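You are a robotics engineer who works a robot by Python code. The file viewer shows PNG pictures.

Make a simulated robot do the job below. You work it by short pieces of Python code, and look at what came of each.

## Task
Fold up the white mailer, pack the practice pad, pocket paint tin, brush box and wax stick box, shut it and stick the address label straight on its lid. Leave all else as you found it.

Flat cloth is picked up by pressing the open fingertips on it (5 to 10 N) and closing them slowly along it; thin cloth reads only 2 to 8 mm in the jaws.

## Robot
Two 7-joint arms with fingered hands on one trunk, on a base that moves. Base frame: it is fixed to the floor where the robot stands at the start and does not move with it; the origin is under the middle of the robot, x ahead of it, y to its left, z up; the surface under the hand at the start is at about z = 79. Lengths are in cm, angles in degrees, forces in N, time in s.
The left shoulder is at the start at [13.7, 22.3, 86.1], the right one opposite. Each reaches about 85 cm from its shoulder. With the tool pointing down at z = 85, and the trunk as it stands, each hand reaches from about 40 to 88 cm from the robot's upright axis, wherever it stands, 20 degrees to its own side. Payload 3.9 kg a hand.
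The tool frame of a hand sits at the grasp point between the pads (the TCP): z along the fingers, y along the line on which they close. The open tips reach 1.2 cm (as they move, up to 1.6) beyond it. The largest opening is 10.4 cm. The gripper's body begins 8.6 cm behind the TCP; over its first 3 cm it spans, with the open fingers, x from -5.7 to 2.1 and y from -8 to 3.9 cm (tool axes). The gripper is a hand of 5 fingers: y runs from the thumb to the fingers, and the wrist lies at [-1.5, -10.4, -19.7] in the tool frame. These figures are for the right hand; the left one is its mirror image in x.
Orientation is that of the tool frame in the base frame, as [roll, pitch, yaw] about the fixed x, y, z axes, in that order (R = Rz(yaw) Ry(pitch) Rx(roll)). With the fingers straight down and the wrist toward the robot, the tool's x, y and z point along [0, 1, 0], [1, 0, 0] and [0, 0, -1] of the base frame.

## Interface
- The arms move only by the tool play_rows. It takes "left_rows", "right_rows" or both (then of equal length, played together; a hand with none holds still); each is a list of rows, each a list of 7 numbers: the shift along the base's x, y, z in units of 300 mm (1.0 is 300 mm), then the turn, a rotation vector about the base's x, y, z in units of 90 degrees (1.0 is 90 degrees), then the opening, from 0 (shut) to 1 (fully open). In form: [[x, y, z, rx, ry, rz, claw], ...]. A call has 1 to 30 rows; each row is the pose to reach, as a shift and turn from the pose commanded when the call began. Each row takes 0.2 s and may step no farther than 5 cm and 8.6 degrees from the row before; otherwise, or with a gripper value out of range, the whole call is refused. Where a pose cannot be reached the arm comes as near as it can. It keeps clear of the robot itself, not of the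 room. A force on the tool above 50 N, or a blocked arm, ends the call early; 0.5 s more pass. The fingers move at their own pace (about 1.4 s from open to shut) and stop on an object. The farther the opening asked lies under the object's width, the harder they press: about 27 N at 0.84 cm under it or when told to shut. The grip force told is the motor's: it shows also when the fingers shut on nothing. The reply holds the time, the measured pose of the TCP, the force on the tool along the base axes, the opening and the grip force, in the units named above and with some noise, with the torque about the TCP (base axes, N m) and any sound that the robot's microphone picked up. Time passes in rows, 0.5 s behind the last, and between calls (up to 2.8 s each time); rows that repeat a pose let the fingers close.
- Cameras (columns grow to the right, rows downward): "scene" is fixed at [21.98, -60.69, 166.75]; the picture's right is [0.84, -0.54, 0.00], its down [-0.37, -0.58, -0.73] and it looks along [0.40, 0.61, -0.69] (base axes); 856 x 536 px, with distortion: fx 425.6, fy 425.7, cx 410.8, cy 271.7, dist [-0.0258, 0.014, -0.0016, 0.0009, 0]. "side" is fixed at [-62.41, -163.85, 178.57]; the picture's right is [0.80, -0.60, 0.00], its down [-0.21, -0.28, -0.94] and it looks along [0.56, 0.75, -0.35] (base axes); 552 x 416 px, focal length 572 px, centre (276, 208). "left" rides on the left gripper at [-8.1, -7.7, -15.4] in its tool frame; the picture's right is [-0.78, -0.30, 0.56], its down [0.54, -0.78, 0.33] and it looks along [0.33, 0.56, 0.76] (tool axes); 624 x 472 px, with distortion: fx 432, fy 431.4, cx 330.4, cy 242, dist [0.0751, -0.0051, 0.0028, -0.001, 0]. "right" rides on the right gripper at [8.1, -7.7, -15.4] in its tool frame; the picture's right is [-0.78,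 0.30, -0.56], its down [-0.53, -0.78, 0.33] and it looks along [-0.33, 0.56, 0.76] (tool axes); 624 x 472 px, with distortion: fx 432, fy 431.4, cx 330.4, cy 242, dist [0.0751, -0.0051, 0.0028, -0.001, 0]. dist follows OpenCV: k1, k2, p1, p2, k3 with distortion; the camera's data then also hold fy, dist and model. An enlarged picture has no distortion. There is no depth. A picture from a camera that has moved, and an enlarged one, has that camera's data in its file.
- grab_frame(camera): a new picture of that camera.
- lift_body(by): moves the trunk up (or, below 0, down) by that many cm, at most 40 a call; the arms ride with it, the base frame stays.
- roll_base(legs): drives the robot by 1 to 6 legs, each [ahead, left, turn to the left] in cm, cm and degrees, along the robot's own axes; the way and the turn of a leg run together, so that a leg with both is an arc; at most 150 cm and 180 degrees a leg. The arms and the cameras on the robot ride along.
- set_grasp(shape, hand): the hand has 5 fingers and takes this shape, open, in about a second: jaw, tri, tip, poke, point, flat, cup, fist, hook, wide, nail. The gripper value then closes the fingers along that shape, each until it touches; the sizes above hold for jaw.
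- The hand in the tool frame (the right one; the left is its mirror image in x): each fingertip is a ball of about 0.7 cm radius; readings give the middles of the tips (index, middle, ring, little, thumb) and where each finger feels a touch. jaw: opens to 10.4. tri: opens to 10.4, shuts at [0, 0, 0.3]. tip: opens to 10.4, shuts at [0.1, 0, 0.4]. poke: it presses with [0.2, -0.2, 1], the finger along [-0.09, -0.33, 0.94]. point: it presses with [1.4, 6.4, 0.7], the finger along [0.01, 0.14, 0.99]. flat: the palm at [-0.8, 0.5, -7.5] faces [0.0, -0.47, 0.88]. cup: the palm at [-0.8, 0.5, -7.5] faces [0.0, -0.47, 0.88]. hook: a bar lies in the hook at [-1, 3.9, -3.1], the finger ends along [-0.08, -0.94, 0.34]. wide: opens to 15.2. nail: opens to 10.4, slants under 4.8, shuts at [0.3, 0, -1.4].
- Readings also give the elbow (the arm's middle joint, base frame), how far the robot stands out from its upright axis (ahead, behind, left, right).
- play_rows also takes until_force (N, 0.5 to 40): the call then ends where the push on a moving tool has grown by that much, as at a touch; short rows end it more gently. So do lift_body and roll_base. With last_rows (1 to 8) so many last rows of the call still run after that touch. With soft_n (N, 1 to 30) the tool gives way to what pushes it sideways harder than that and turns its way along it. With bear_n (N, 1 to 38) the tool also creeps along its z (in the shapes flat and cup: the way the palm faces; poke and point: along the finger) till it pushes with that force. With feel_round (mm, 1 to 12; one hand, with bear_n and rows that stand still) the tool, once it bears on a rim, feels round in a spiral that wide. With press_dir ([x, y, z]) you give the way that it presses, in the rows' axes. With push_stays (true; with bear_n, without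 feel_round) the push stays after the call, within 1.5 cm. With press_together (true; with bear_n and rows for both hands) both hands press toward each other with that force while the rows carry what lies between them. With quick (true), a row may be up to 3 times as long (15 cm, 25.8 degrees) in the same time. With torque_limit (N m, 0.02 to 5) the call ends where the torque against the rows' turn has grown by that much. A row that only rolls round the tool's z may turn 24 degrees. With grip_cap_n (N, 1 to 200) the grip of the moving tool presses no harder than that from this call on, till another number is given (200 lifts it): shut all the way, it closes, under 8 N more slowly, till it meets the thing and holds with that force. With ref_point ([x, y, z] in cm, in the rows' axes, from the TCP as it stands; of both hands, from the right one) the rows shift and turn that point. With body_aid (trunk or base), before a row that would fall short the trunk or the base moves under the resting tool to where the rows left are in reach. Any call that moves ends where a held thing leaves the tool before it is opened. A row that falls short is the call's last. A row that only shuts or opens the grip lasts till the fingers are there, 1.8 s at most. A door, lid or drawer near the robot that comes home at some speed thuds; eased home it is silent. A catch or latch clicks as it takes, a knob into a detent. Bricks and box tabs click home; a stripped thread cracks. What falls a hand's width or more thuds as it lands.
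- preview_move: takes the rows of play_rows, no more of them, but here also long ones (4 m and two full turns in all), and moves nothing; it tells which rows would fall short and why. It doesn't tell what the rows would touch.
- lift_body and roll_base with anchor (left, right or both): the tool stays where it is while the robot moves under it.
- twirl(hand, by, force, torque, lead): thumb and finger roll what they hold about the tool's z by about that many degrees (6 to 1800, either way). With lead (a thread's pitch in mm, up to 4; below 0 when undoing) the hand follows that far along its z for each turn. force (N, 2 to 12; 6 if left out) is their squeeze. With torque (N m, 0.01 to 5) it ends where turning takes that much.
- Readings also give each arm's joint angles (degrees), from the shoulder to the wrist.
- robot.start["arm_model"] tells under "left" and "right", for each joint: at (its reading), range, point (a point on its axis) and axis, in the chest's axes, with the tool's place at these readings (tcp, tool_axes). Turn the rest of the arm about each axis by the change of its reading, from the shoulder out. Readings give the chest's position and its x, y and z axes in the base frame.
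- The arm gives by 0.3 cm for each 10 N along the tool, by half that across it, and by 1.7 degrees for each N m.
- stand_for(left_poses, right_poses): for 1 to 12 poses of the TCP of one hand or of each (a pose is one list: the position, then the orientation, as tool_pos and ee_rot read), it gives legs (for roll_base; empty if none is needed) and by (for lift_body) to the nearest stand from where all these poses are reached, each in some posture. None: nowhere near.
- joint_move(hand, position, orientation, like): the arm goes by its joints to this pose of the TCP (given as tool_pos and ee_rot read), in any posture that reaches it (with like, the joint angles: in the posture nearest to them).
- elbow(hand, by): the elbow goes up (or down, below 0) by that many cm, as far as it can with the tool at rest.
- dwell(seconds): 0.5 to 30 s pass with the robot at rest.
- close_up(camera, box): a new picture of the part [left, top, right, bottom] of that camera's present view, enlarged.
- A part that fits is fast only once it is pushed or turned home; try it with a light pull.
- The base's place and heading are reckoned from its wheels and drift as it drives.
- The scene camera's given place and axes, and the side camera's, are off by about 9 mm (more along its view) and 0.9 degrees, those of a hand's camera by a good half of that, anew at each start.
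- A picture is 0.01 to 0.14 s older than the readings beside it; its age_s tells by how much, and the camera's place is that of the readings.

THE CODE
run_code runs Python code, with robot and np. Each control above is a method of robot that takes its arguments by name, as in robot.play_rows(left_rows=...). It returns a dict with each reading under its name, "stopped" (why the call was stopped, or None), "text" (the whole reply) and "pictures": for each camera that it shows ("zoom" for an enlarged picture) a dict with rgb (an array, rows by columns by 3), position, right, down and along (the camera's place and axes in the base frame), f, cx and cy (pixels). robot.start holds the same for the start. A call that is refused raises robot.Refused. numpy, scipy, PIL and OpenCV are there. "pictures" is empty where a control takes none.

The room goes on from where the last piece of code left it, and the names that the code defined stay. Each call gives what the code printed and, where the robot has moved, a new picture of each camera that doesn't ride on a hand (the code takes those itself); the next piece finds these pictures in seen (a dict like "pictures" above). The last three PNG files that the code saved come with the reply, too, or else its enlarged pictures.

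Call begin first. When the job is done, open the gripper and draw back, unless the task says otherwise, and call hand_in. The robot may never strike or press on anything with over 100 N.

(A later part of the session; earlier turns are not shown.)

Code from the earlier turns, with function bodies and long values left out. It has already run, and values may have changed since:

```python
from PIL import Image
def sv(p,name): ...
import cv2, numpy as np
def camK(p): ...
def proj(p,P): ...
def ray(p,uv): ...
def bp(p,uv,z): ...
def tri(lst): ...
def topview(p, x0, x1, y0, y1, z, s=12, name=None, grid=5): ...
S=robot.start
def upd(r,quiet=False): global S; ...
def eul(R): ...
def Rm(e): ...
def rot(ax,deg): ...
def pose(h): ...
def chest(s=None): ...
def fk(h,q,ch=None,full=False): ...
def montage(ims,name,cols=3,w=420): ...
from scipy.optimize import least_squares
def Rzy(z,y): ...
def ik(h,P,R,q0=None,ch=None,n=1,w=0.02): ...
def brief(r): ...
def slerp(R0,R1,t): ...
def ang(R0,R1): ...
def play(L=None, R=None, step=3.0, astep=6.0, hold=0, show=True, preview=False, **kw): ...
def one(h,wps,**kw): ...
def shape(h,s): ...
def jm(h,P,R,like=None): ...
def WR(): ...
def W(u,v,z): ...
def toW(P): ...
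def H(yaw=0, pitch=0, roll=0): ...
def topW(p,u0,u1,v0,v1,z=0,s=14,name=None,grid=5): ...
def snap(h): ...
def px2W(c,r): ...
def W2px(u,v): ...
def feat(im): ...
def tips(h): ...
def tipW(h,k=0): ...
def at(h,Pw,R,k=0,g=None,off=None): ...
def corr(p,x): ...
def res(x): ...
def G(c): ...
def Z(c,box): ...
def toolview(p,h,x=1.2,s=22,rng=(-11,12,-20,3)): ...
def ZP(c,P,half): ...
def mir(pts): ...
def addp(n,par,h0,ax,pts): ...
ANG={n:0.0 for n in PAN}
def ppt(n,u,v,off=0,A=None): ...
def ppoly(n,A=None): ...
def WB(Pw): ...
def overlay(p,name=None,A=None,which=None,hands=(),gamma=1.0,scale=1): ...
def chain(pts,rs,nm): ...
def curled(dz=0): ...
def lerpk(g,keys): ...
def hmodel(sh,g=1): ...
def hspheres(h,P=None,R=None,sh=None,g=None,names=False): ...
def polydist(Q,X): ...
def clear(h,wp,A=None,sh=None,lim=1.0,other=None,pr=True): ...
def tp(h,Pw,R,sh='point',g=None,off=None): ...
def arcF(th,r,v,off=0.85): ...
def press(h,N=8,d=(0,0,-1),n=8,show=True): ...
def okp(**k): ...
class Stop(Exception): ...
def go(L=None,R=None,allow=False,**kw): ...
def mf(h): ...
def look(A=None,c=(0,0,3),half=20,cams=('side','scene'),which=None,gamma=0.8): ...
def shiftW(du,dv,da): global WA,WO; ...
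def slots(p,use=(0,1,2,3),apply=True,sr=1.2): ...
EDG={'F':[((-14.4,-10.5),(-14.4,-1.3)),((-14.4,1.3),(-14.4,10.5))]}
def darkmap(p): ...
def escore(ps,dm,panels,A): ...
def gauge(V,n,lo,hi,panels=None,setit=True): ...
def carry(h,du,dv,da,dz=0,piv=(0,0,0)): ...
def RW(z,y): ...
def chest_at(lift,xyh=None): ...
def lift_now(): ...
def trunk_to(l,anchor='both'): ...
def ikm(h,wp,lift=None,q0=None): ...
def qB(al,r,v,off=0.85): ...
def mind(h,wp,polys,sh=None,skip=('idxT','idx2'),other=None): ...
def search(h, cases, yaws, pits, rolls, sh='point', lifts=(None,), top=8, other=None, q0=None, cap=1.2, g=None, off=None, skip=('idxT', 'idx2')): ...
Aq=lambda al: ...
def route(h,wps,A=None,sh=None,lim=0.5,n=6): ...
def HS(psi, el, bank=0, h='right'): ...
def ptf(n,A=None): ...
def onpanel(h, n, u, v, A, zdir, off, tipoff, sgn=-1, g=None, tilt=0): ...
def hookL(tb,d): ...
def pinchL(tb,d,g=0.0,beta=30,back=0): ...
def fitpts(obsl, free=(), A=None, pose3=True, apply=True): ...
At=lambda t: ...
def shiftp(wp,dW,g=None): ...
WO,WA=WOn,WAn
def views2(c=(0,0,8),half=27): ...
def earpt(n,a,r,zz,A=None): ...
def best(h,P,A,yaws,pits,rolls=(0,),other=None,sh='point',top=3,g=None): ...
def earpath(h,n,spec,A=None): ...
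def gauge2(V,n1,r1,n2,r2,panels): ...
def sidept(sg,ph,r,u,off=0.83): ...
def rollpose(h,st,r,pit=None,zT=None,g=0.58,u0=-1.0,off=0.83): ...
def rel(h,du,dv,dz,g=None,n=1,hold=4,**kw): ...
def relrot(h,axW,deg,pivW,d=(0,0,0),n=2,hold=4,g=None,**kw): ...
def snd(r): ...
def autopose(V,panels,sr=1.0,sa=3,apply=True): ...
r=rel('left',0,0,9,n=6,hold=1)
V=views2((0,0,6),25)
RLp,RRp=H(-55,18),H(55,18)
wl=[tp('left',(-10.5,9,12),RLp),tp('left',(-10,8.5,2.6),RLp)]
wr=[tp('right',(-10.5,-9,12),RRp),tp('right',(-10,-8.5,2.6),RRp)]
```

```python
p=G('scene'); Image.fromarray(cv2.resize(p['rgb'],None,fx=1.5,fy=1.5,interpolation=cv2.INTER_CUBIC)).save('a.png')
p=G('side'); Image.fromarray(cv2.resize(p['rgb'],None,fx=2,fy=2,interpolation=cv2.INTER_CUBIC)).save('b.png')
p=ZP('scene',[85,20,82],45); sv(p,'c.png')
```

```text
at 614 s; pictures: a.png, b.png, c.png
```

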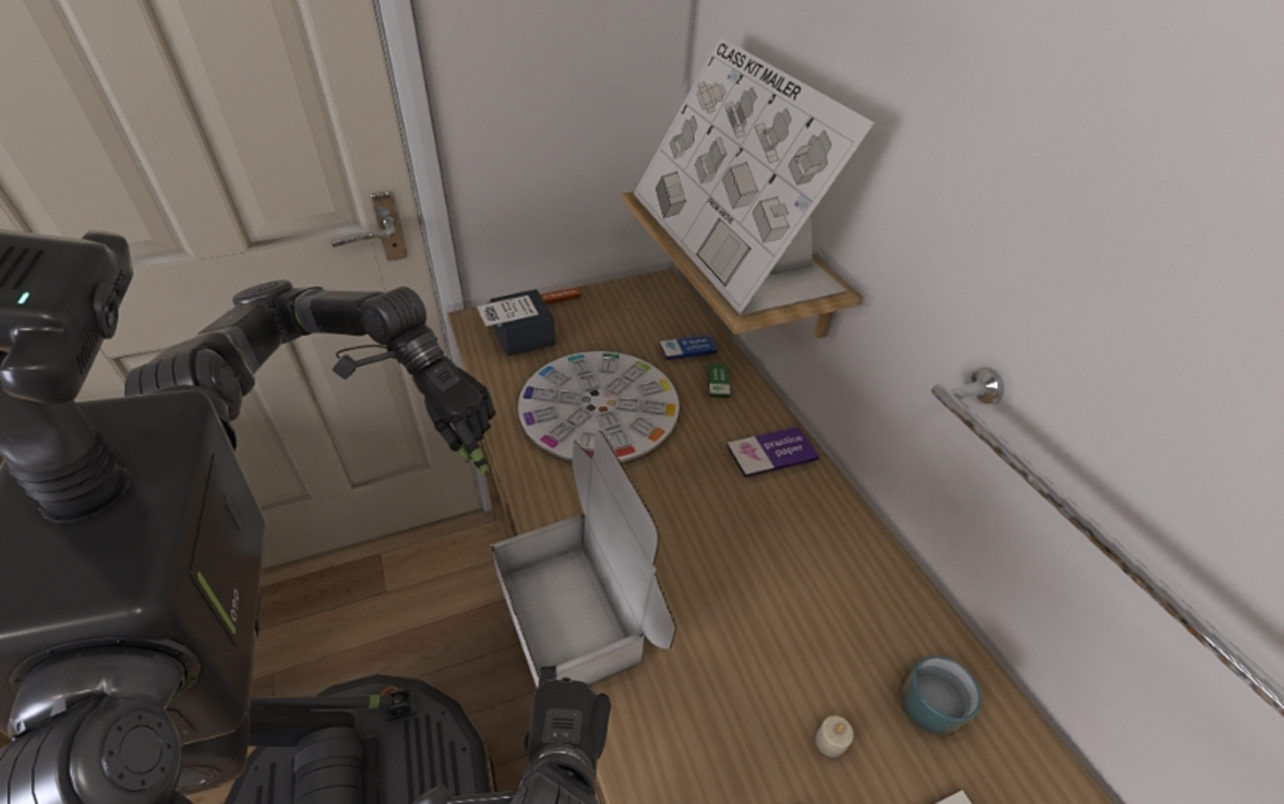

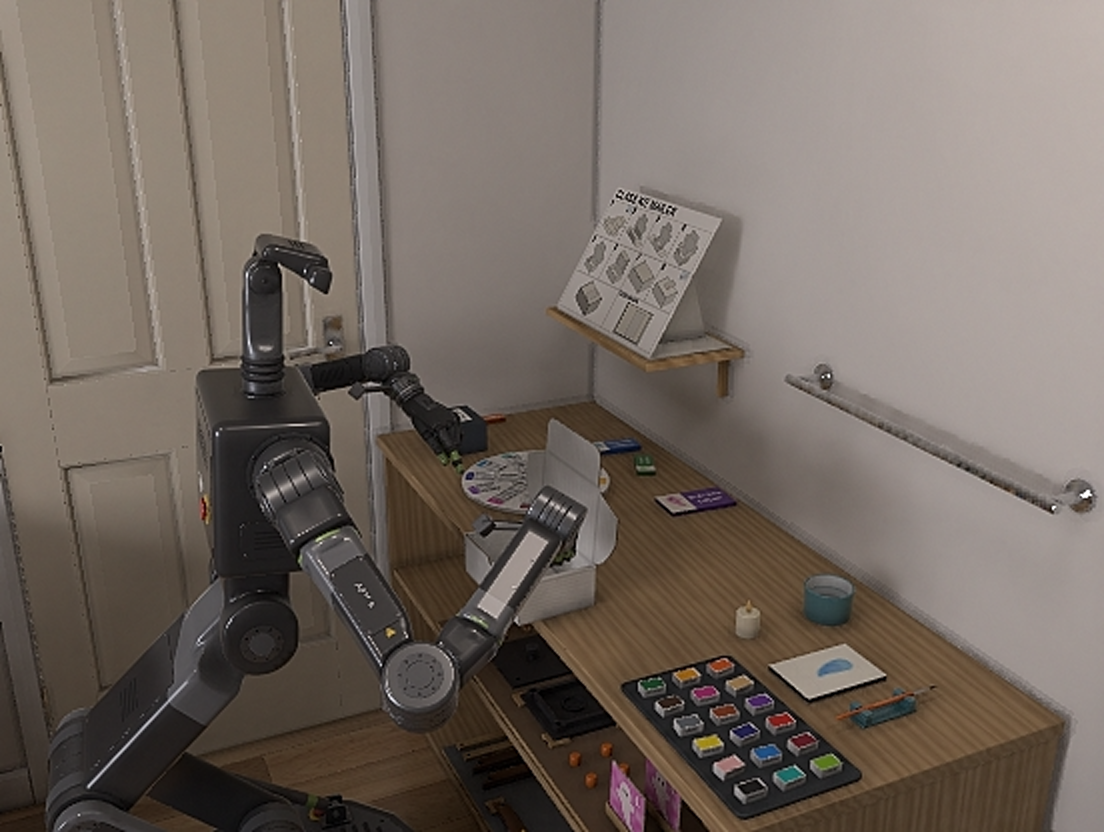

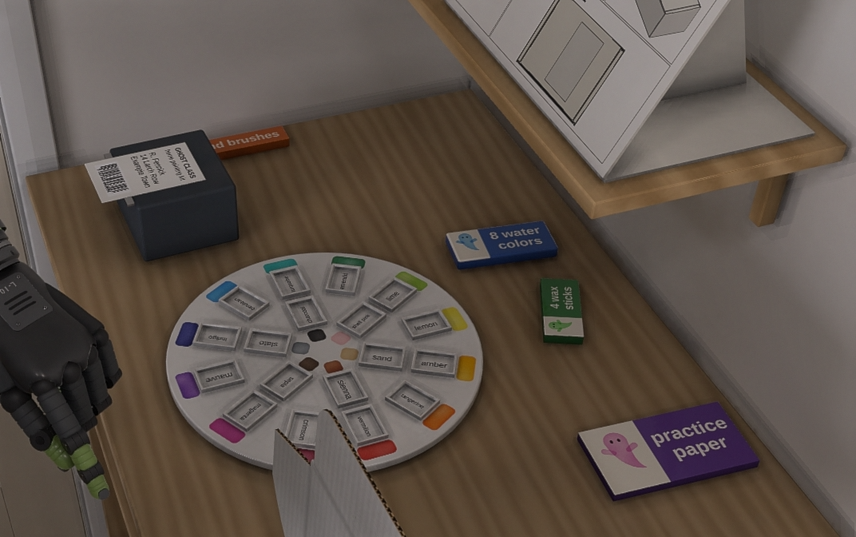

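```python
p=Z('scene',[410,20,600,215]); im=p['rgb']; print(im.shape)
# rectify the sheet
s=im.shape[1]/190
src=np.float32([[722,39],[873,124],[742,316],[635,193]])/1.5
src=(src-[410,20])*s
print(p['f'],s)
sv(p,'a.png')
p2=Z('side',[270,85,370,185]); sv(p2,'b.png')
```

```text
(537, 856, 3)
1162.6 4.505263157894737
at 614 s; pictures: a.png, b.png
```

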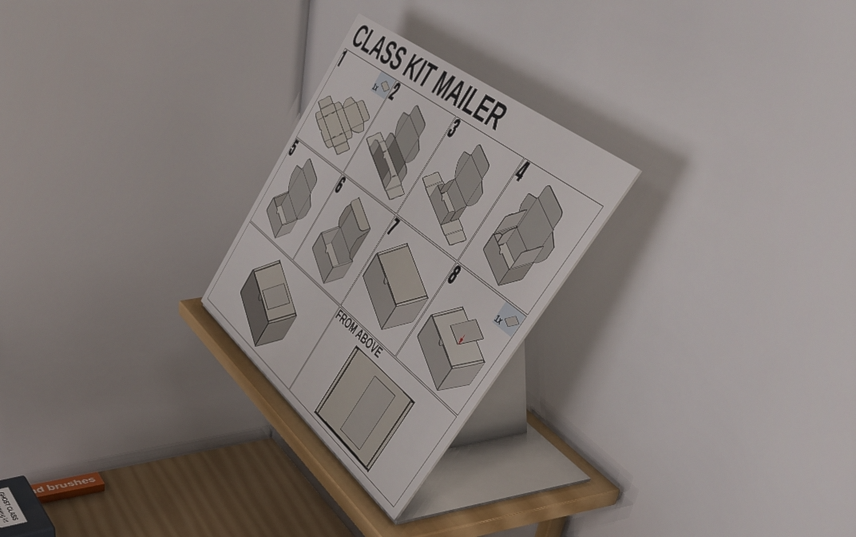

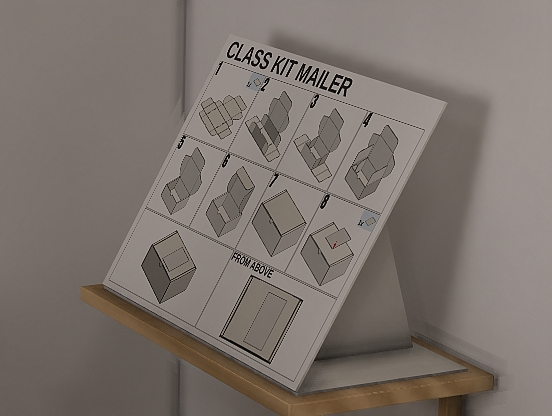

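```python
src=np.float32([[360,14],[641,171],[394,522],[202,299]])
dst=np.float32([[0,0],[1000,0],[1000,900],[0,900]])
M=cv2.getPerspectiveTransform(src,dst)
im=cv2.warpPerspective(p['rgb'],M,(1000,900),flags=cv2.INTER_CUBIC)
Image.fromarray(np.clip(im*1.5,0,255).astype(np.uint8)).save('a.png')
for nm,a,b in [('sheet TL',(360,14),(230,34)),('sheet TR',(641,171),(447,101)),('sheet BR',(394,522),(297,391)),('sheet BL',(202,299),(103,285)),('shelf FL top',(179,301),(79,287)),('shelf BR top',(622,489),(496,375))]:
    print(nm,tri([(p,a),(p2,b)]))
pi=ZP('scene',[85,20,82],45); ps=ZP('side',[85,20,85],38)
Image.fromarray(cv2.resize(ps['rgb'],None,fx=2,fy=2,interpolation=cv2.INTER_CUBIC)).save('b.png')
topview(pi,40,115,-25,70,80,s=11,name='c.png');
```

```text
sheet TL (array([103.55,  31.14, 137.06]), [0.01, 0.01])
sheet TR (array([ 95.64,  -8.99, 136.93]), [0.09, 0.09])
sheet BR (array([ 80.61,  -6.26, 111.07]), [0.15, 0.15])
sheet BL (array([ 90.38,  36.1 , 110.48]), [0.04, 0.04])
shelf FL top (array([ 88.16,  37.35, 110.32]), [0.06, 0.06])
shelf BR top (array([101.37, -12.05, 110.23]), [0.02, 0.02])
at 614 s; pictures: a.png, b.png, c.png
```

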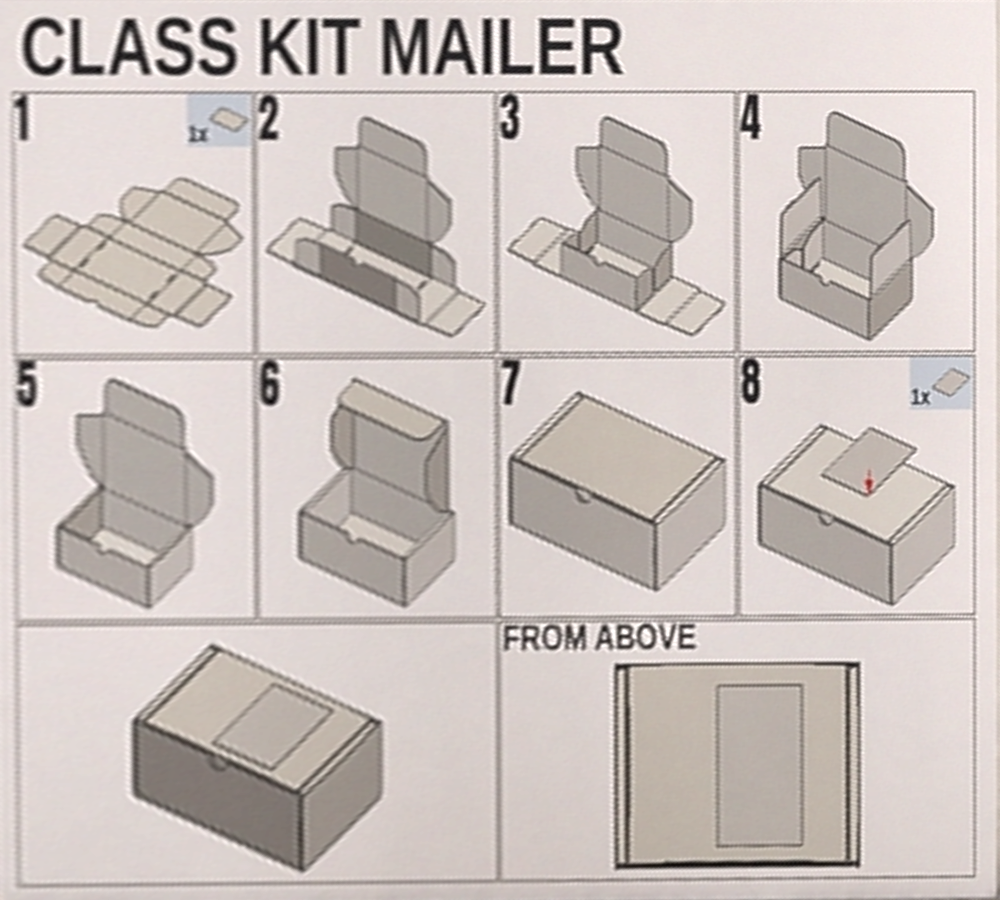

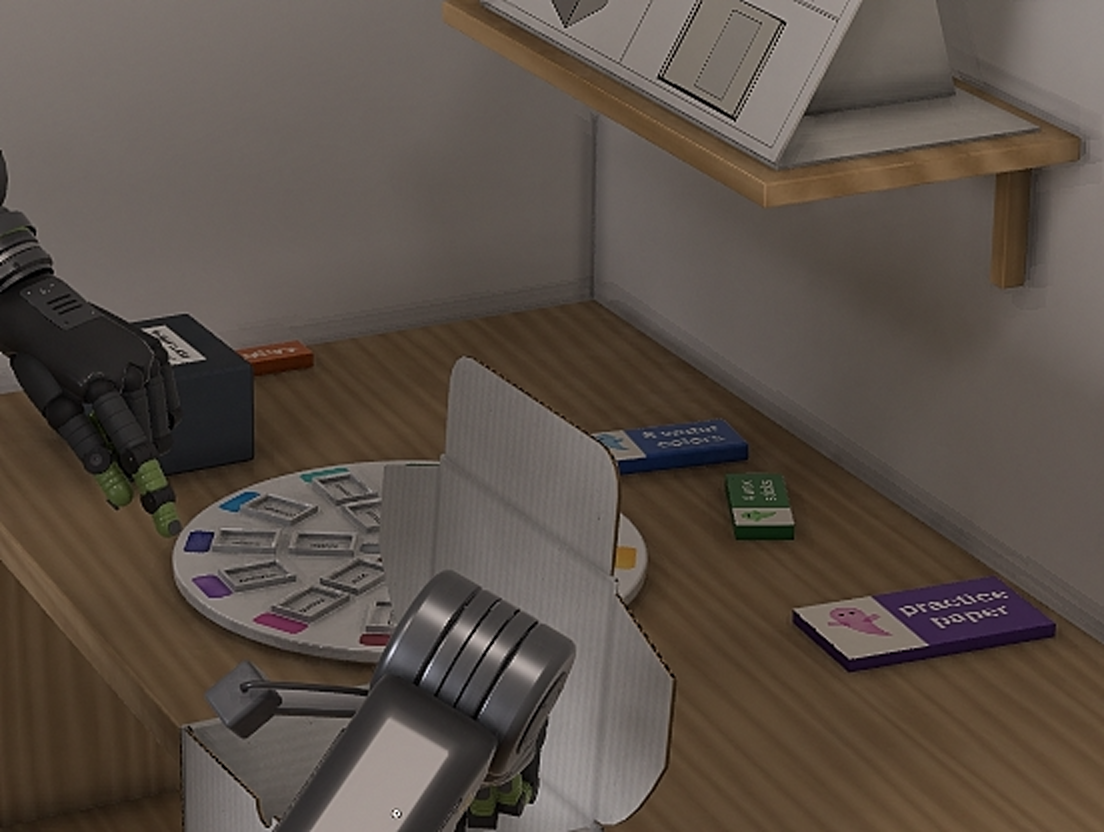

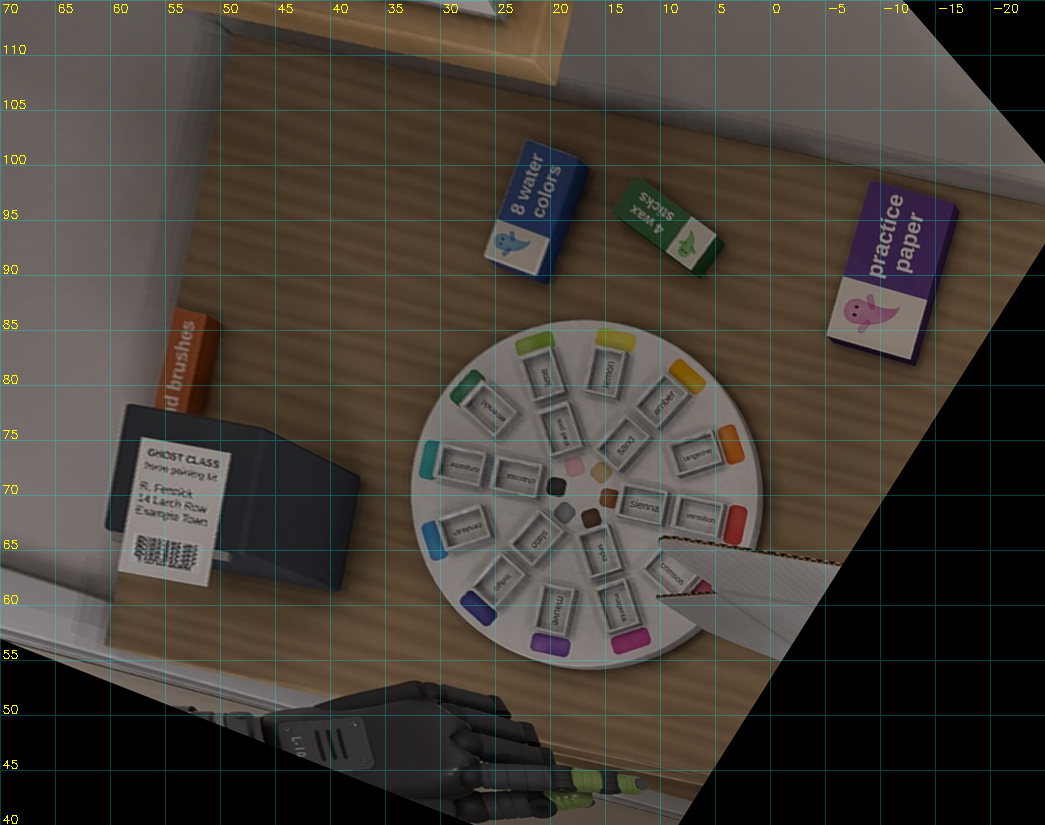

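```python
shiftW(-0.15,-0.55,0.55)
trunk_to(30)
RL,RR=H(-65,15),H(65,15)
wl=[tp('left',(-10.5,9,14),RL),tp('left',(-10.5,8.5,3.2),RL),tp('left',(-7.9,8.5,3.2),RL)]
wr=[tp('right',(-10.5,-9,14),RR),tp('right',(-10.5,-8.5,3.2),RR),tp('right',(-7.9,-8.5,3.2),RR)]
print(okp(L=wl,R=wr))
for w in wl: print(ikm('left',w))
for w in wr: print(ikm('right',w))
route('left',wl); route('right',wr);
```

```text
t=616.0 stopped=None
 L pos[39.04, 5.05, 94.73] rot[167.8, 0.1, 15.5] F[-0.9, -0.3, -0.7] w=0.0 gf=0.0 q[8, 66, -14, 129, 83, -54, -21]
 R pos[31.54, -36.89, 91.84] rot[170.2, 0.2, 145.3] F[0.5, -0.7, -0.7] w=9.6 gf=0.1 q[18, 50, -14, 112, 88, -74, -44]
[-2.35, -4.13, 120.78] [0.9611, -0.2756, -0.0186] [-32.4, 6.7]
True
([24, 66, -48, 138, 54, -40, 5], 6)
([13, 58, -52, 124, 46, -30, -4], 20)
([14, 55, -48, 120, 54, -33, -12], 24)
([15, 63, -27, 122, 94, -52, -41], 22)
([7, 53, -30, 110, 89, -48, -55], 34)
([12, 50, -31, 106, 88, -51, -55], 38)
  near (2, 0.83, [('F', 'idxT', 0.4)])
  near (2, 1.0, [('F', 'idxT', 0.0)])
  near (2, 0.83, [('F', 'idxT', 0.4)])
  near (2, 1.0, [('F', 'idxT', 0.0)])
at 616 s; pictures: scene, side
```

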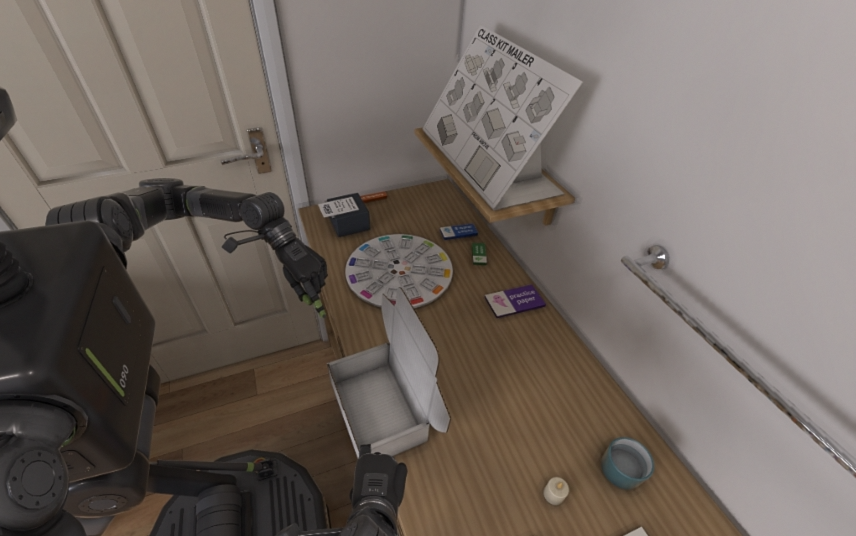

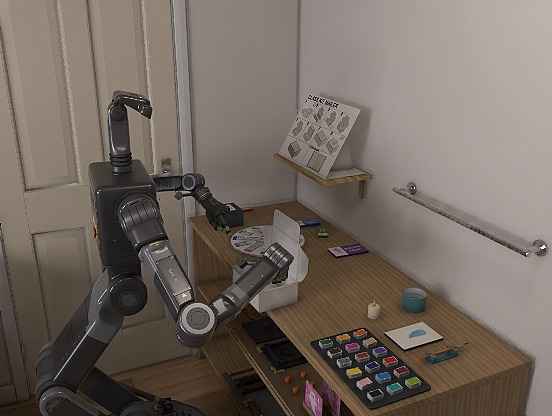

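```python
go(L=wl,R=wr,step=2.0,hold=1)
wl2=[carry('left',13.0,0,-2.0)]; wr2=[carry('right',13.0,0,-2.0)]
route('left',wl2,lim=-5); 
go(L=wl2,R=wr2,step=0.8,hold=2)
shiftW(13,0,-2.0)
wl3=[tp('left',(-10.5,9,3.5),RL),tp('left',(-12,14,18),RL)]
wr3=[tp('right',(-10.5,-9,3.5),RR),tp('right',(-12,-14,18),RR)]
go(L=wl3,R=wr3,step=2.5,hold=1)
V=views2(); autopose(V,['F','B','lid','tuck','wL','wR','oR','sL','sR'])
look(c=(0,0,10),half=27);
```

```text
t=618.9 stopped=None
 L pos[35.56, -2.54, 80.5] rot[165.3, 0.2, 15.7] F[-0.1, -0.2, 0.2] w=0.0 gf=0.0 q[3, 47, -33, 120, 58, -42, -23]
 R pos[30.75, -31.57, 80.67] rot[165.0, 0.0, 145.5] F[-0.6, 0.9, 0.0] w=9.6 gf=0.1 q[6, 41, -19, 106, 82, -61, -57]
 left joints allow a turn about the tool's z of: [250.0, -80.0] | right joints allow a turn about the tool's z of: [110.0, -160.0]
t=622.8 stopped=None
 L pos[49.05, -4.4, 80.63] rot[165.0, -0.1, 14.0] F[0.1, 0.3, 0.3] w=9.64 gf=0.1 q[25, 38, -36, 93, 76, -49, -42]
 R pos[43.29, -33.13, 80.68] rot[165.0, -0.3, 143.8] F[-0.7, -0.1, 0.2] w=0.03 gf=0.0 q[28, 30, -26, 81, 80, -65, -61]
 left_mean force: [0.08, -0.04, -0.36] | right_mean force: [0.29, 0.33, 0.45] | left joints allow a turn about the tool's z of: [160.0, -120.0] | right joints allow a turn about the tool's z of: [130.0, -130.0]
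t=625.3 stopped=None
 L pos[45.48, 1.78, 95.41] rot[165.1, 0.2, 15.6] F[0.5, -0.5, 0.2] w=9.64 gf=0.1 q[25, 56, -25, 117, 83, -57, -24]
 R pos[38.26, -37.84, 95.29] rot[165.1, 0.4, 145.9] F[0.1, -0.5, -0.1] w=0.03 gf=0.1 q[31, 43, -17, 99, 90, -78, -48]
 left joints allow a turn about the tool's z of: [170.0, -100.0] | right joints allow a turn about the tool's z of: [120.0, -140.0]
Traceback (most recent call last):
  File "code101", line 9, in <module>
    V=views2(); autopose(V,['F','B','lid','tuck','wL','wR','oR','sL','sR'])
                ~~~~~~~~^^^^^^^^^^^^^^^^^^^^^^^^^^^^^^^^^^^^^^^^^^^^^^^^^^^
  File "code86", line 7, in autopose
    for a,b in EDG[n]:
               ~~~^^^
KeyError: 'B'
at 625 s; pictures: scene, side, 695_zoom.png, 696_zoom.png
```

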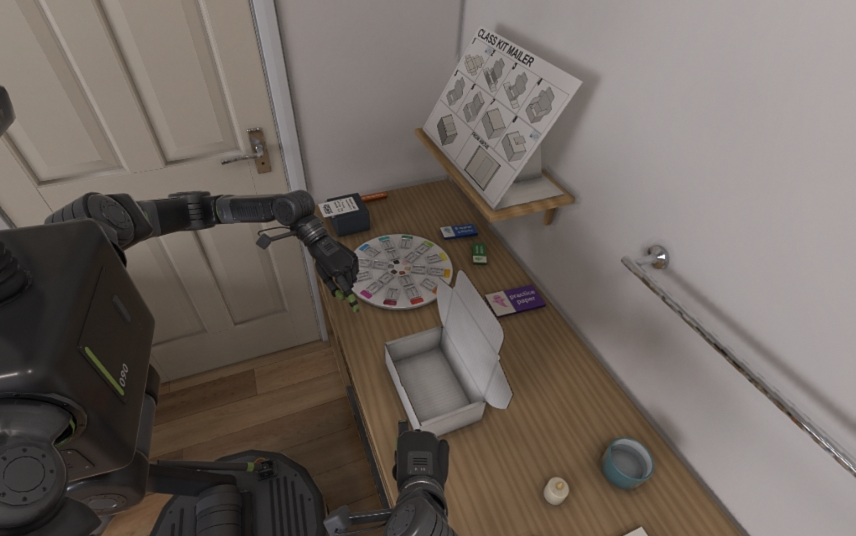

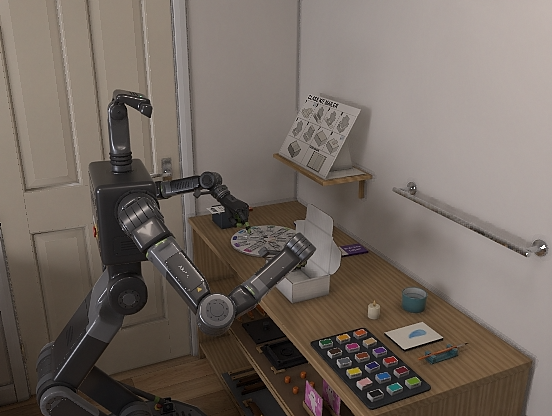

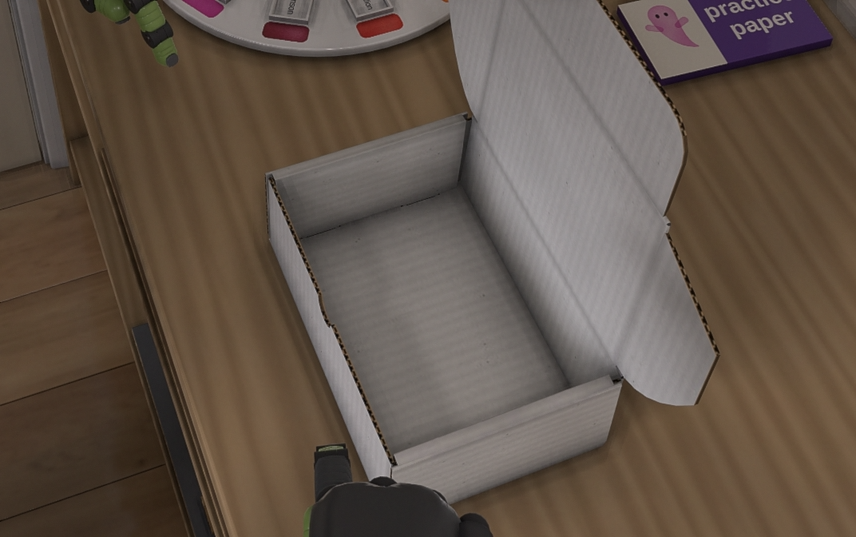

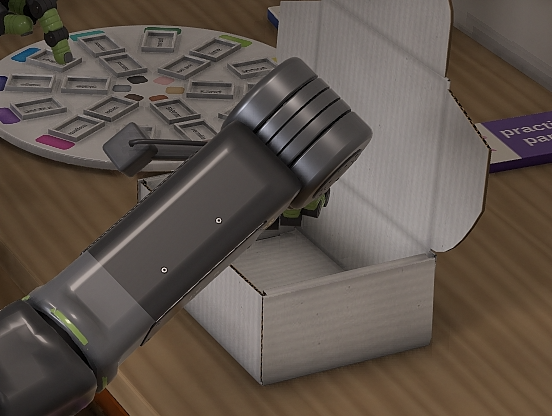

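```python
print(EDG.keys())
autopose(V,[k for k in ['F','tuck','wL','wR'] if k in EDG])
print(WO,WA)
IT={}
ims=[]
for n,c,hf in [('pad',[90,-11,80],13),('wax',[94,9,80],9),('tin',[95,21,80],10),('brush',[76,50,82],18)]:
    IT[n]=(ZP('scene',c,hf),ZP('side',c,hf))
montage([IT['pad'][0]['rgb'],IT['wax'][0]['rgb'],IT['tin'][0]['rgb'],IT['brush'][0]['rgb']],'a.png',cols=2,w=856)
montage([IT['pad'][1]['rgb'],IT['wax'][1]['rgb'],IT['tin'][1]['rgb'],IT['brush'][1]['rgb']],'b.png',cols=2,w=552)
overlay(V['scene'],'c.png');
```

```text
dict_keys(['F', 'eFL', 'eBL', 'iL', 'oL', 'wL', 'eFR', 'eBR', 'iR', 'oR', 'wR', 'tuck', 'base'])
autopose [26.67  0.2  -0.15 -0.2 ]
[ 55.18 -20.79  79.05] -11.372249154874913
at 625 s; pictures: a.png, b.png, c.png
```

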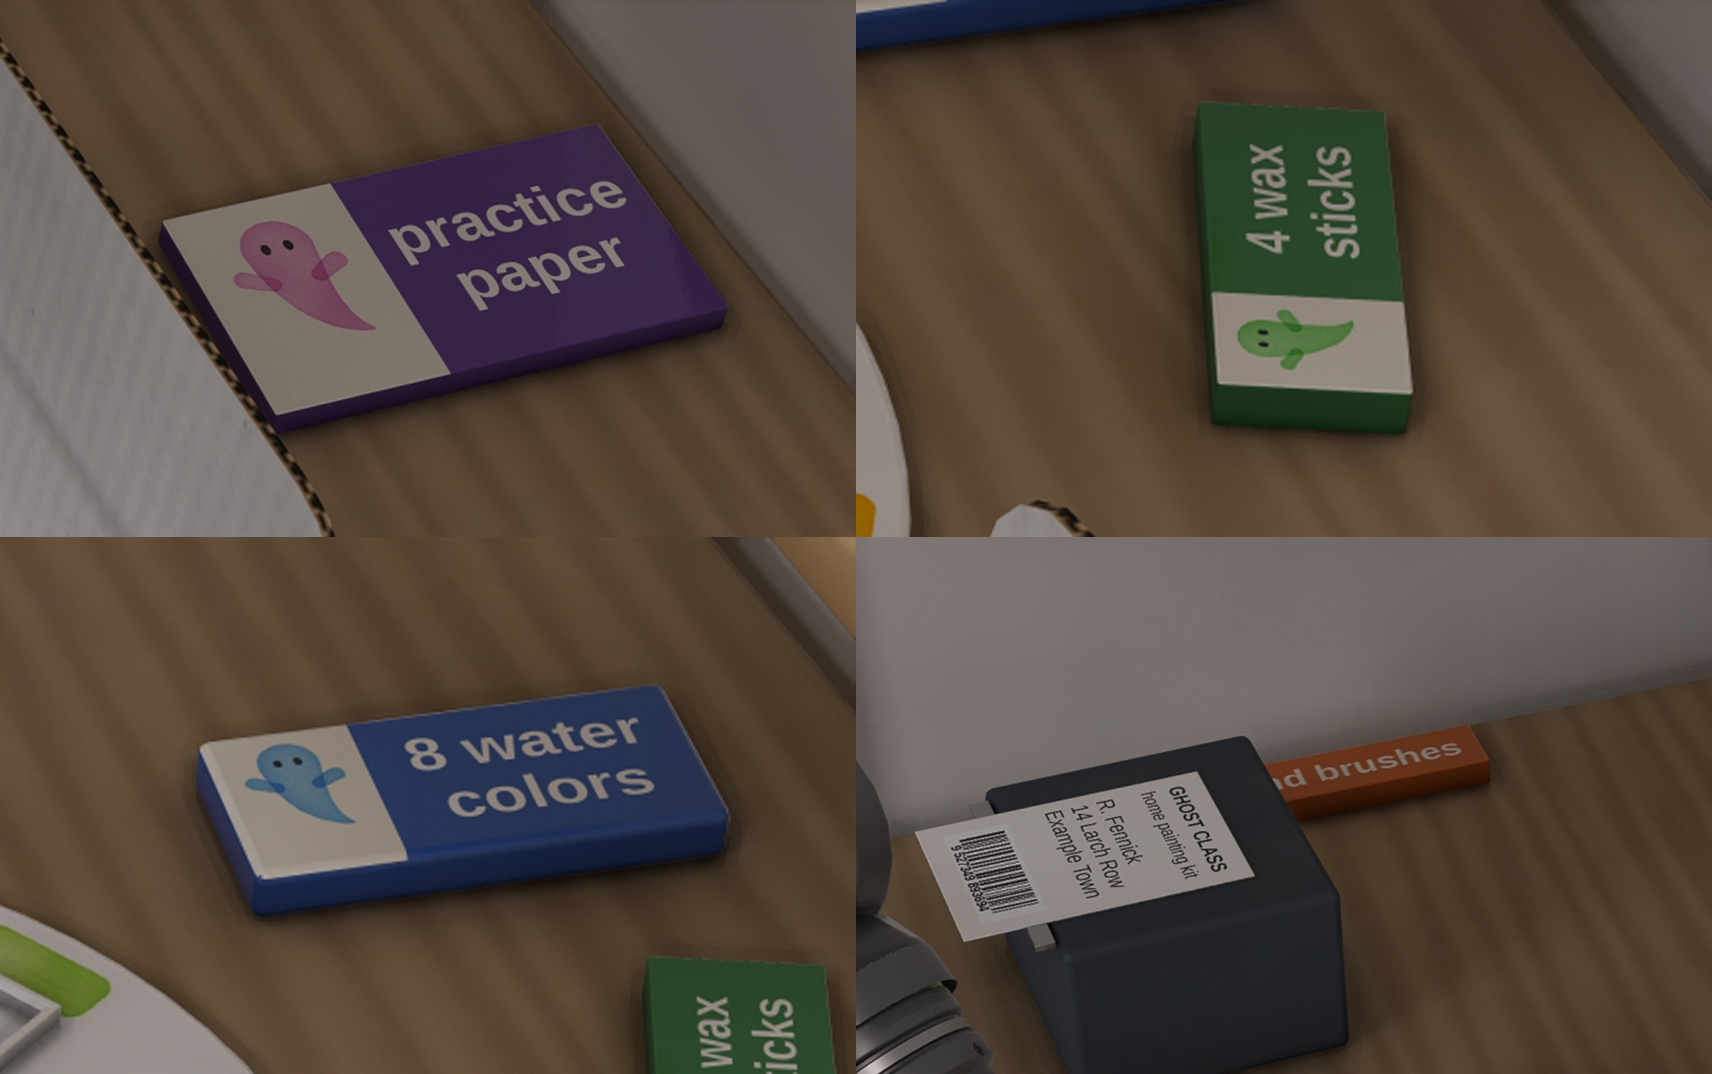

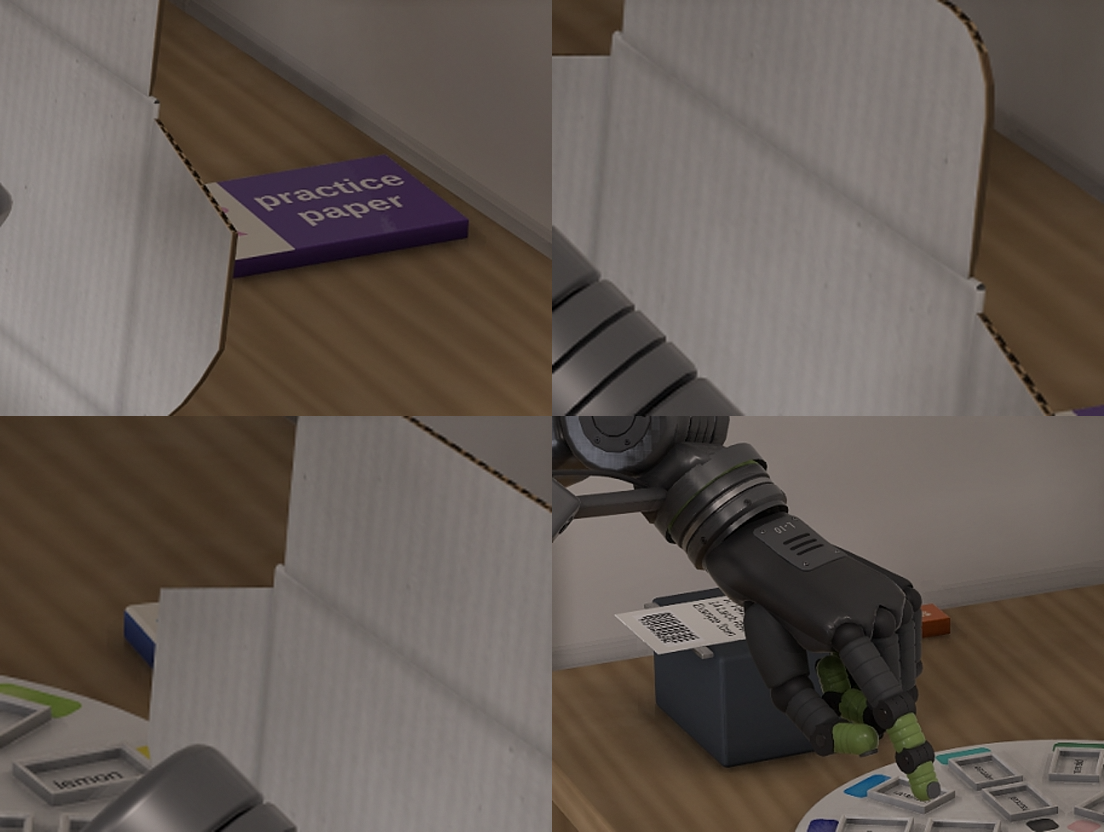

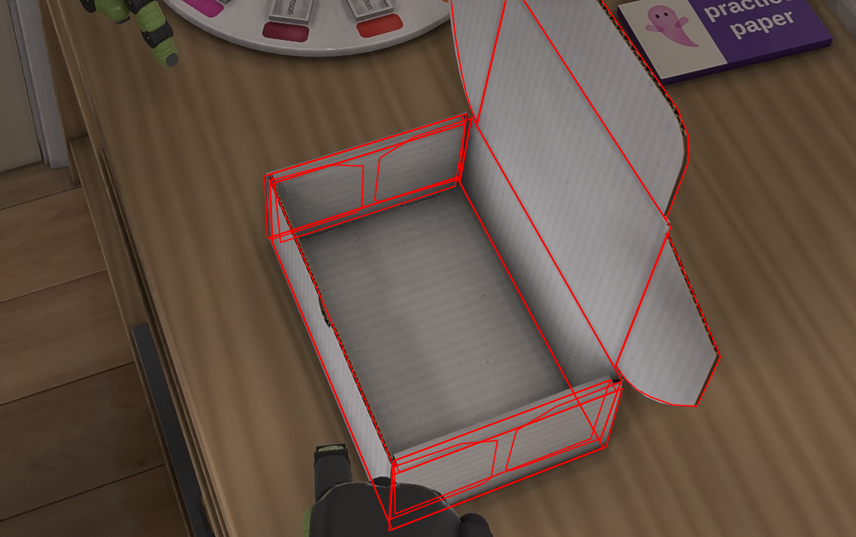

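```python
TZ=79.05
def cub(x):  # cx,cy,ang,L,Wd,Hh -> dict of corners (sl,sw,top)
    R=rot([0,0,1],x[2]+1e-9)
    return lambda a,b,t: np.array([x[0],x[1],TZ])+R@np.array([a*x[3]/2,b*x[4]/2,t*x[5]])
def fitcub(obs,x0,fix={}):
    def f(x):
        x=x.copy()
        for k,v in fix.items(): x[k]=v
        c=cub(x); o=[]
        for p,k,px in obs:
            P=c(*k); o+=list((proj(p,P)[0]-px)/p['f']*np.linalg.norm(P-p['position']))
        return np.array(o)
    s=least_squares(f,np.array(x0,float)); x=s.x.copy()
    for k,v in fix.items(): x[k]=v
    print(x,'res',np.abs(s.fun).max().round(2)); return x
OB={}
p,q=IT['pad']
OB['pad']=fitcub([(p,(-1,1,1),(162,221)),(p,(1,1,1),(599,125)),(p,(1,-1,1),(728,310)),(p,(-1,-1,1),(277,415)),(p,(-1,-1,0),(279,434)),(p,(1,-1,0),(723,327)),(p,(-1,1,0),(160,243)),(q,(1,1,1),(385,156)),(q,(1,-1,1),(468,221)),(q,(1,-1,0),(467,237))],[90,-11,-15,15,8,1])
p,q=IT['wax']
OB['wax']=fitcub([(p,(1,1,1),(1199-856,102)),(p,(1,-1,1),(1386-856,112)),(p,(-1,-1,1),(1412-856,394)),(p,(-1,1,1),(1217-856,385)),(p,(-1,1,0),(1212-856,424)),(p,(-1,-1,0),(1407-856,433))],[94,9,50,9,4,1.5])
p,q=IT['tin']
OB['tin']=fitcub([(p,(-1,1,1),(199,744-537)),(p,(1,1,1),(661,684-537)),(p,(1,-1,1),(729,815-537)),(p,(-1,-1,1),(256,880-537)),(p,(-1,-1,0),(254,917-537)),(p,(1,-1,0),(725,851-537))],[95,21,-20,12,5.5,1.6])
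p,q=IT['brush']
OB['brush']=fitcub([(p,(1,1,1),(1471-856,726-537)),(p,(1,-1,1),(1490-856,760-537)),(p,(1,-1,0),(1489-856,783-537)),(q,(1,-1,1),(950-552,618-416)),(q,(1,-1,0),(950-552,632-416))],[78,54,-11,16,3,1.5],fix={3:16})
print('brush edge pts',bp(p,[(1305-856,820-537),(1489-856,783-537)],TZ))
OB['disp']=fitcub([(p,(-1,1,1),(985-856,788-537)),(p,(1,1,1),(1245-856,736-537)),(p,(1,-1,1),(1340-856,895-537)),(p,(-1,-1,1),(1069-856,955-537)),(p,(1,-1,0),(1348-856,1044-537)),(q,(-1,-1,0),(724-552,768-416)),(q,(-1,1,0),(655-552,712-416))],[68,44,-11,10,10,8])
zl=TZ+OB['disp'][5]+0.1
LB=bp(p,[(916-856,832-537),(1198-856,772-537),(1254-856,876-537),(964-856,940-537)],zl); print(LB, np.linalg.norm(LB-np.roll(LB,1,0),axis=1))
print(tri([(p,(916-856,832-537)),(q,(615-552,613-416))]),tri([(p,(964-856,940-537)),(q,(648-552,652-416))]))
```

```text
[ 90.63 -10.96 -15.9   14.68   7.95   0.78] res 0.14
[94.62  9.47 53.45  8.95  3.98  1.08] res 0.03
[ 96.02  21.5  -20.13  11.38   5.03   1.1 ] res 0.04
[ 78.86  54.28 -14.43  16.     2.79   1.1 ] res 0.07
brush edge pts [[78.08 52.58 79.05]
 [86.2  50.85 79.05]]
[67.8  44.65 -9.7  10.77 11.49  7.45] res 0.28
[[60.03 49.97 86.6 ]
 [71.21 47.91 86.6 ]
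 [69.8  40.54 86.6 ]
 [58.68 42.62 86.6 ]] [ 7.47 11.36  7.5  11.31]
(array([59.97, 49.89, 86.7 ]), [0.05, 0.05]) (array([58.72, 43.44, 86.25]), [0.3, 0.3])
at 625 s; pictures: none, as the robot has not moved
```

```python
a=Z('scene',[200,110,340,200]); b=Z('side',[130,135,210,195]); 
montage([a['rgb'],b['rgb']],'a.png',cols=2,w=856); ha,hb=a,b
c=Z('scene',[420,130,600,245]); d=Z('side',[270,145,390,235]); hc,hd=c,d
montage([c['rgb'],d['rgb']],'b.png',cols=2,w=856)
s0,s1=G('scene'),G('side')
print('rail end',tri([(s0,(624,260)),(s1,(394,190))]),'rail post',tri([(s0,(659,256)),(s1,(412,188))]))
```

```text
rail end (array([ 90.31, -33.02, 111.94]), [0.02, 0.02]) rail post (array([ 96.51, -36.17, 112.37]), [0.1, 0.1])
at 625 s; pictures: a.png, b.png
```

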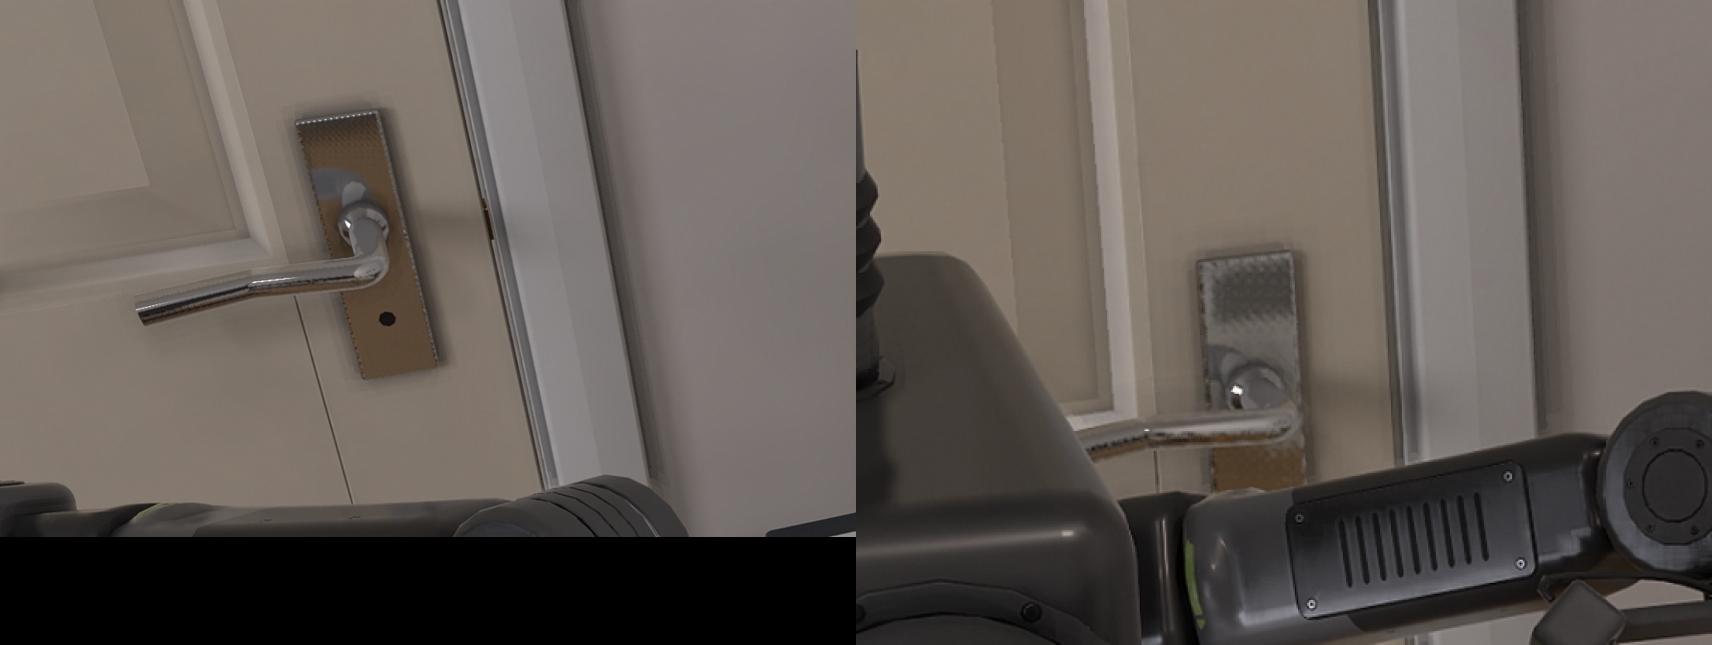

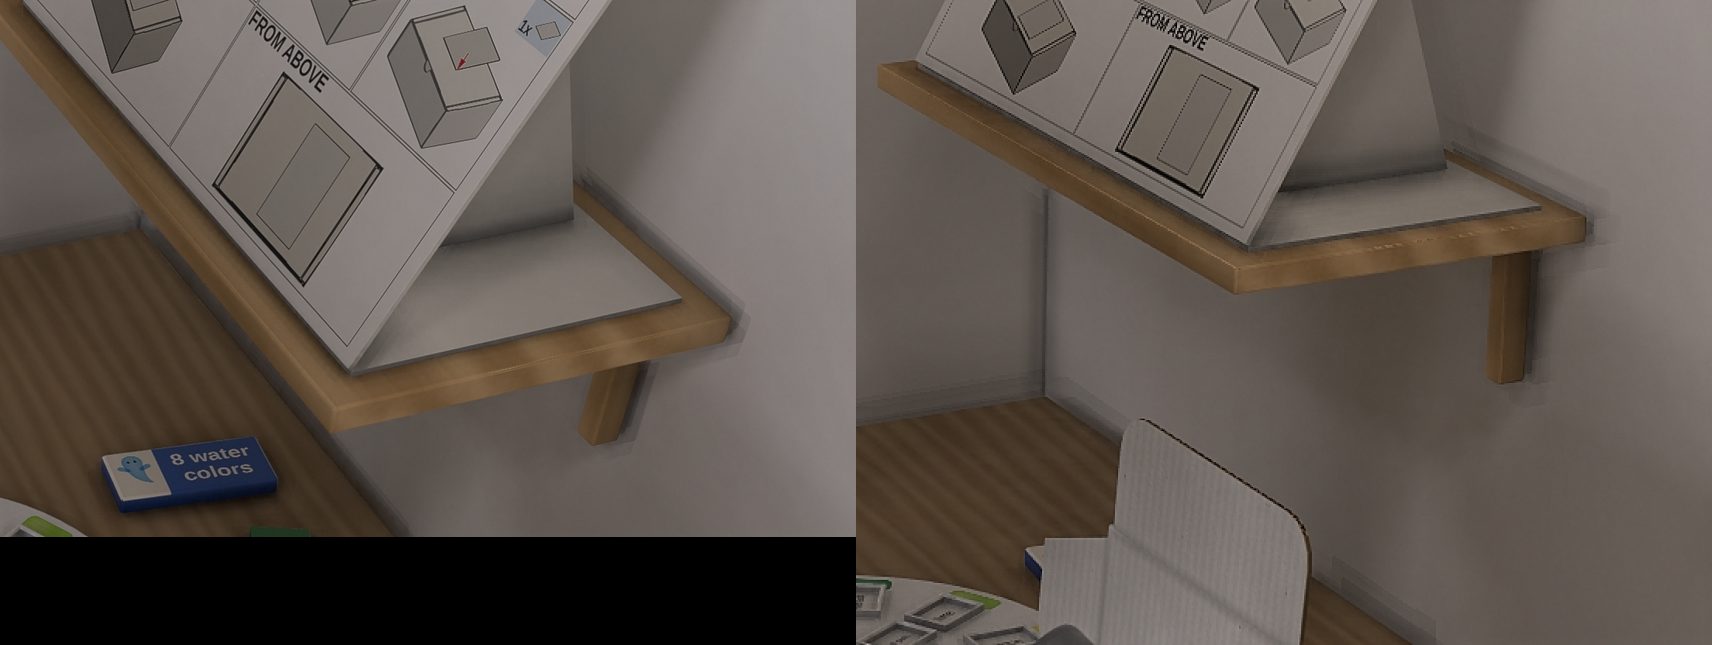

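```python
TO=np.array([42.3,-0.24,TZ]); TA=-11.2
def TR(): return rot([0,0,1],TA)
def T(d,l,z): return TO+TR()@np.array([d,l,z],float)
def toT(P): return (np.array(P,float)-TO)@TR()
k=552/856
def sd(x,y): return ((x-856)*k,y*k)
for nm,A_,B_,pa,pb in [('plate TL',ha,hb,(296,121),sd(1198,264)),('plate TR',ha,hb,(378,112),sd(1291,253)),('handle bend',ha,hb,(376,272),sd(1284,426)),('handle mid',ha,hb,(252,289),sd(1150,432)),
   ('shelf FR top',hc,hd,(335,408),sd(1238,268)),('shelf FR bot',hc,hd,(335,432),sd(1237,294)),('shelf BR top',hc,hd,(731,319),sd(1586,218)),('bracket bot',hc,hd,(595,446),sd(1501,384)),('table corner',hc,hd,(139,229),sd(1045,396))]:
    X,e=tri([(A_,pa),(B_,pb)]); print(nm,X,toT(X),e)
print('shelf FL',toT([88.16,37.35,110.32]),'rail',toT([90.31,-33.02,111.94]))
for n,x in OB.items(): print(n,toT([x[0],x[1],TZ]),x[2]-TA)
print('table left front',toT([56,60,TZ]),'palette',toT([70.5,17,TZ]),'box',toT(WO),'base',toT([-0.04,-4.98,0]))
print('label',toT(LB))
```

```text
plate TL [ 47.83  67.41 107.68] [-7.72 67.43 28.63] [0.0, 0.0]
plate TR [ 51.66  66.27 107.74] [-3.73 67.06 28.69] [0.06, 0.06]
handle bend [ 48.61  61.8  101.7 ] [-5.86 62.08 22.65] [0.07, 0.07]
handle mid [ 42.43  61.63 102.61] [-11.89  60.72  23.56] [0.09, 0.09]
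shelf FR top [ 78.94  -7.37 110.32] [37.33  0.12 31.27] [0.11, 0.11]
shelf FR bot [ 79.08  -7.37 108.83] [37.46  0.15 29.78] [0.0, 0.0]
shelf BR top [101.04 -12.07 110.2 ] [59.92 -0.19 31.15] [0.03, 0.03]
bracket bot [100.47  -6.87  98.92] [58.35  4.79 19.87] [0.01, 0.01]
table corner [112.78  49.77  79.09] [59.42 62.74  0.04] [0.01, 0.01]
shelf FL [37.69 45.78 31.27] rail [ 53.46 -22.83  32.89]
pad [49.49 -1.13  0.  ] -4.703246769405631
wax [49.44 19.69  0.  ] 64.65375155847751
tin [48.47 31.76  0.  ] -8.925871182895943
brush [25.28 60.58  0.  ] -3.233080635453998
disp [16.3  48.99  0.  ] 1.4996742882652008
table left front [ 1.74 61.75  0.  ] palette [24.31 22.39  0.  ] box [ 16.62 -17.66   0.  ] base [-40.61 -12.87 -79.05]
label [[ 7.64 52.7   7.55]
 [19.01 52.85  7.55]
 [19.05 45.34  7.55]
 [ 7.75 45.23  7.55]]
at 625 s; pictures: none, as the robot has not moved
```

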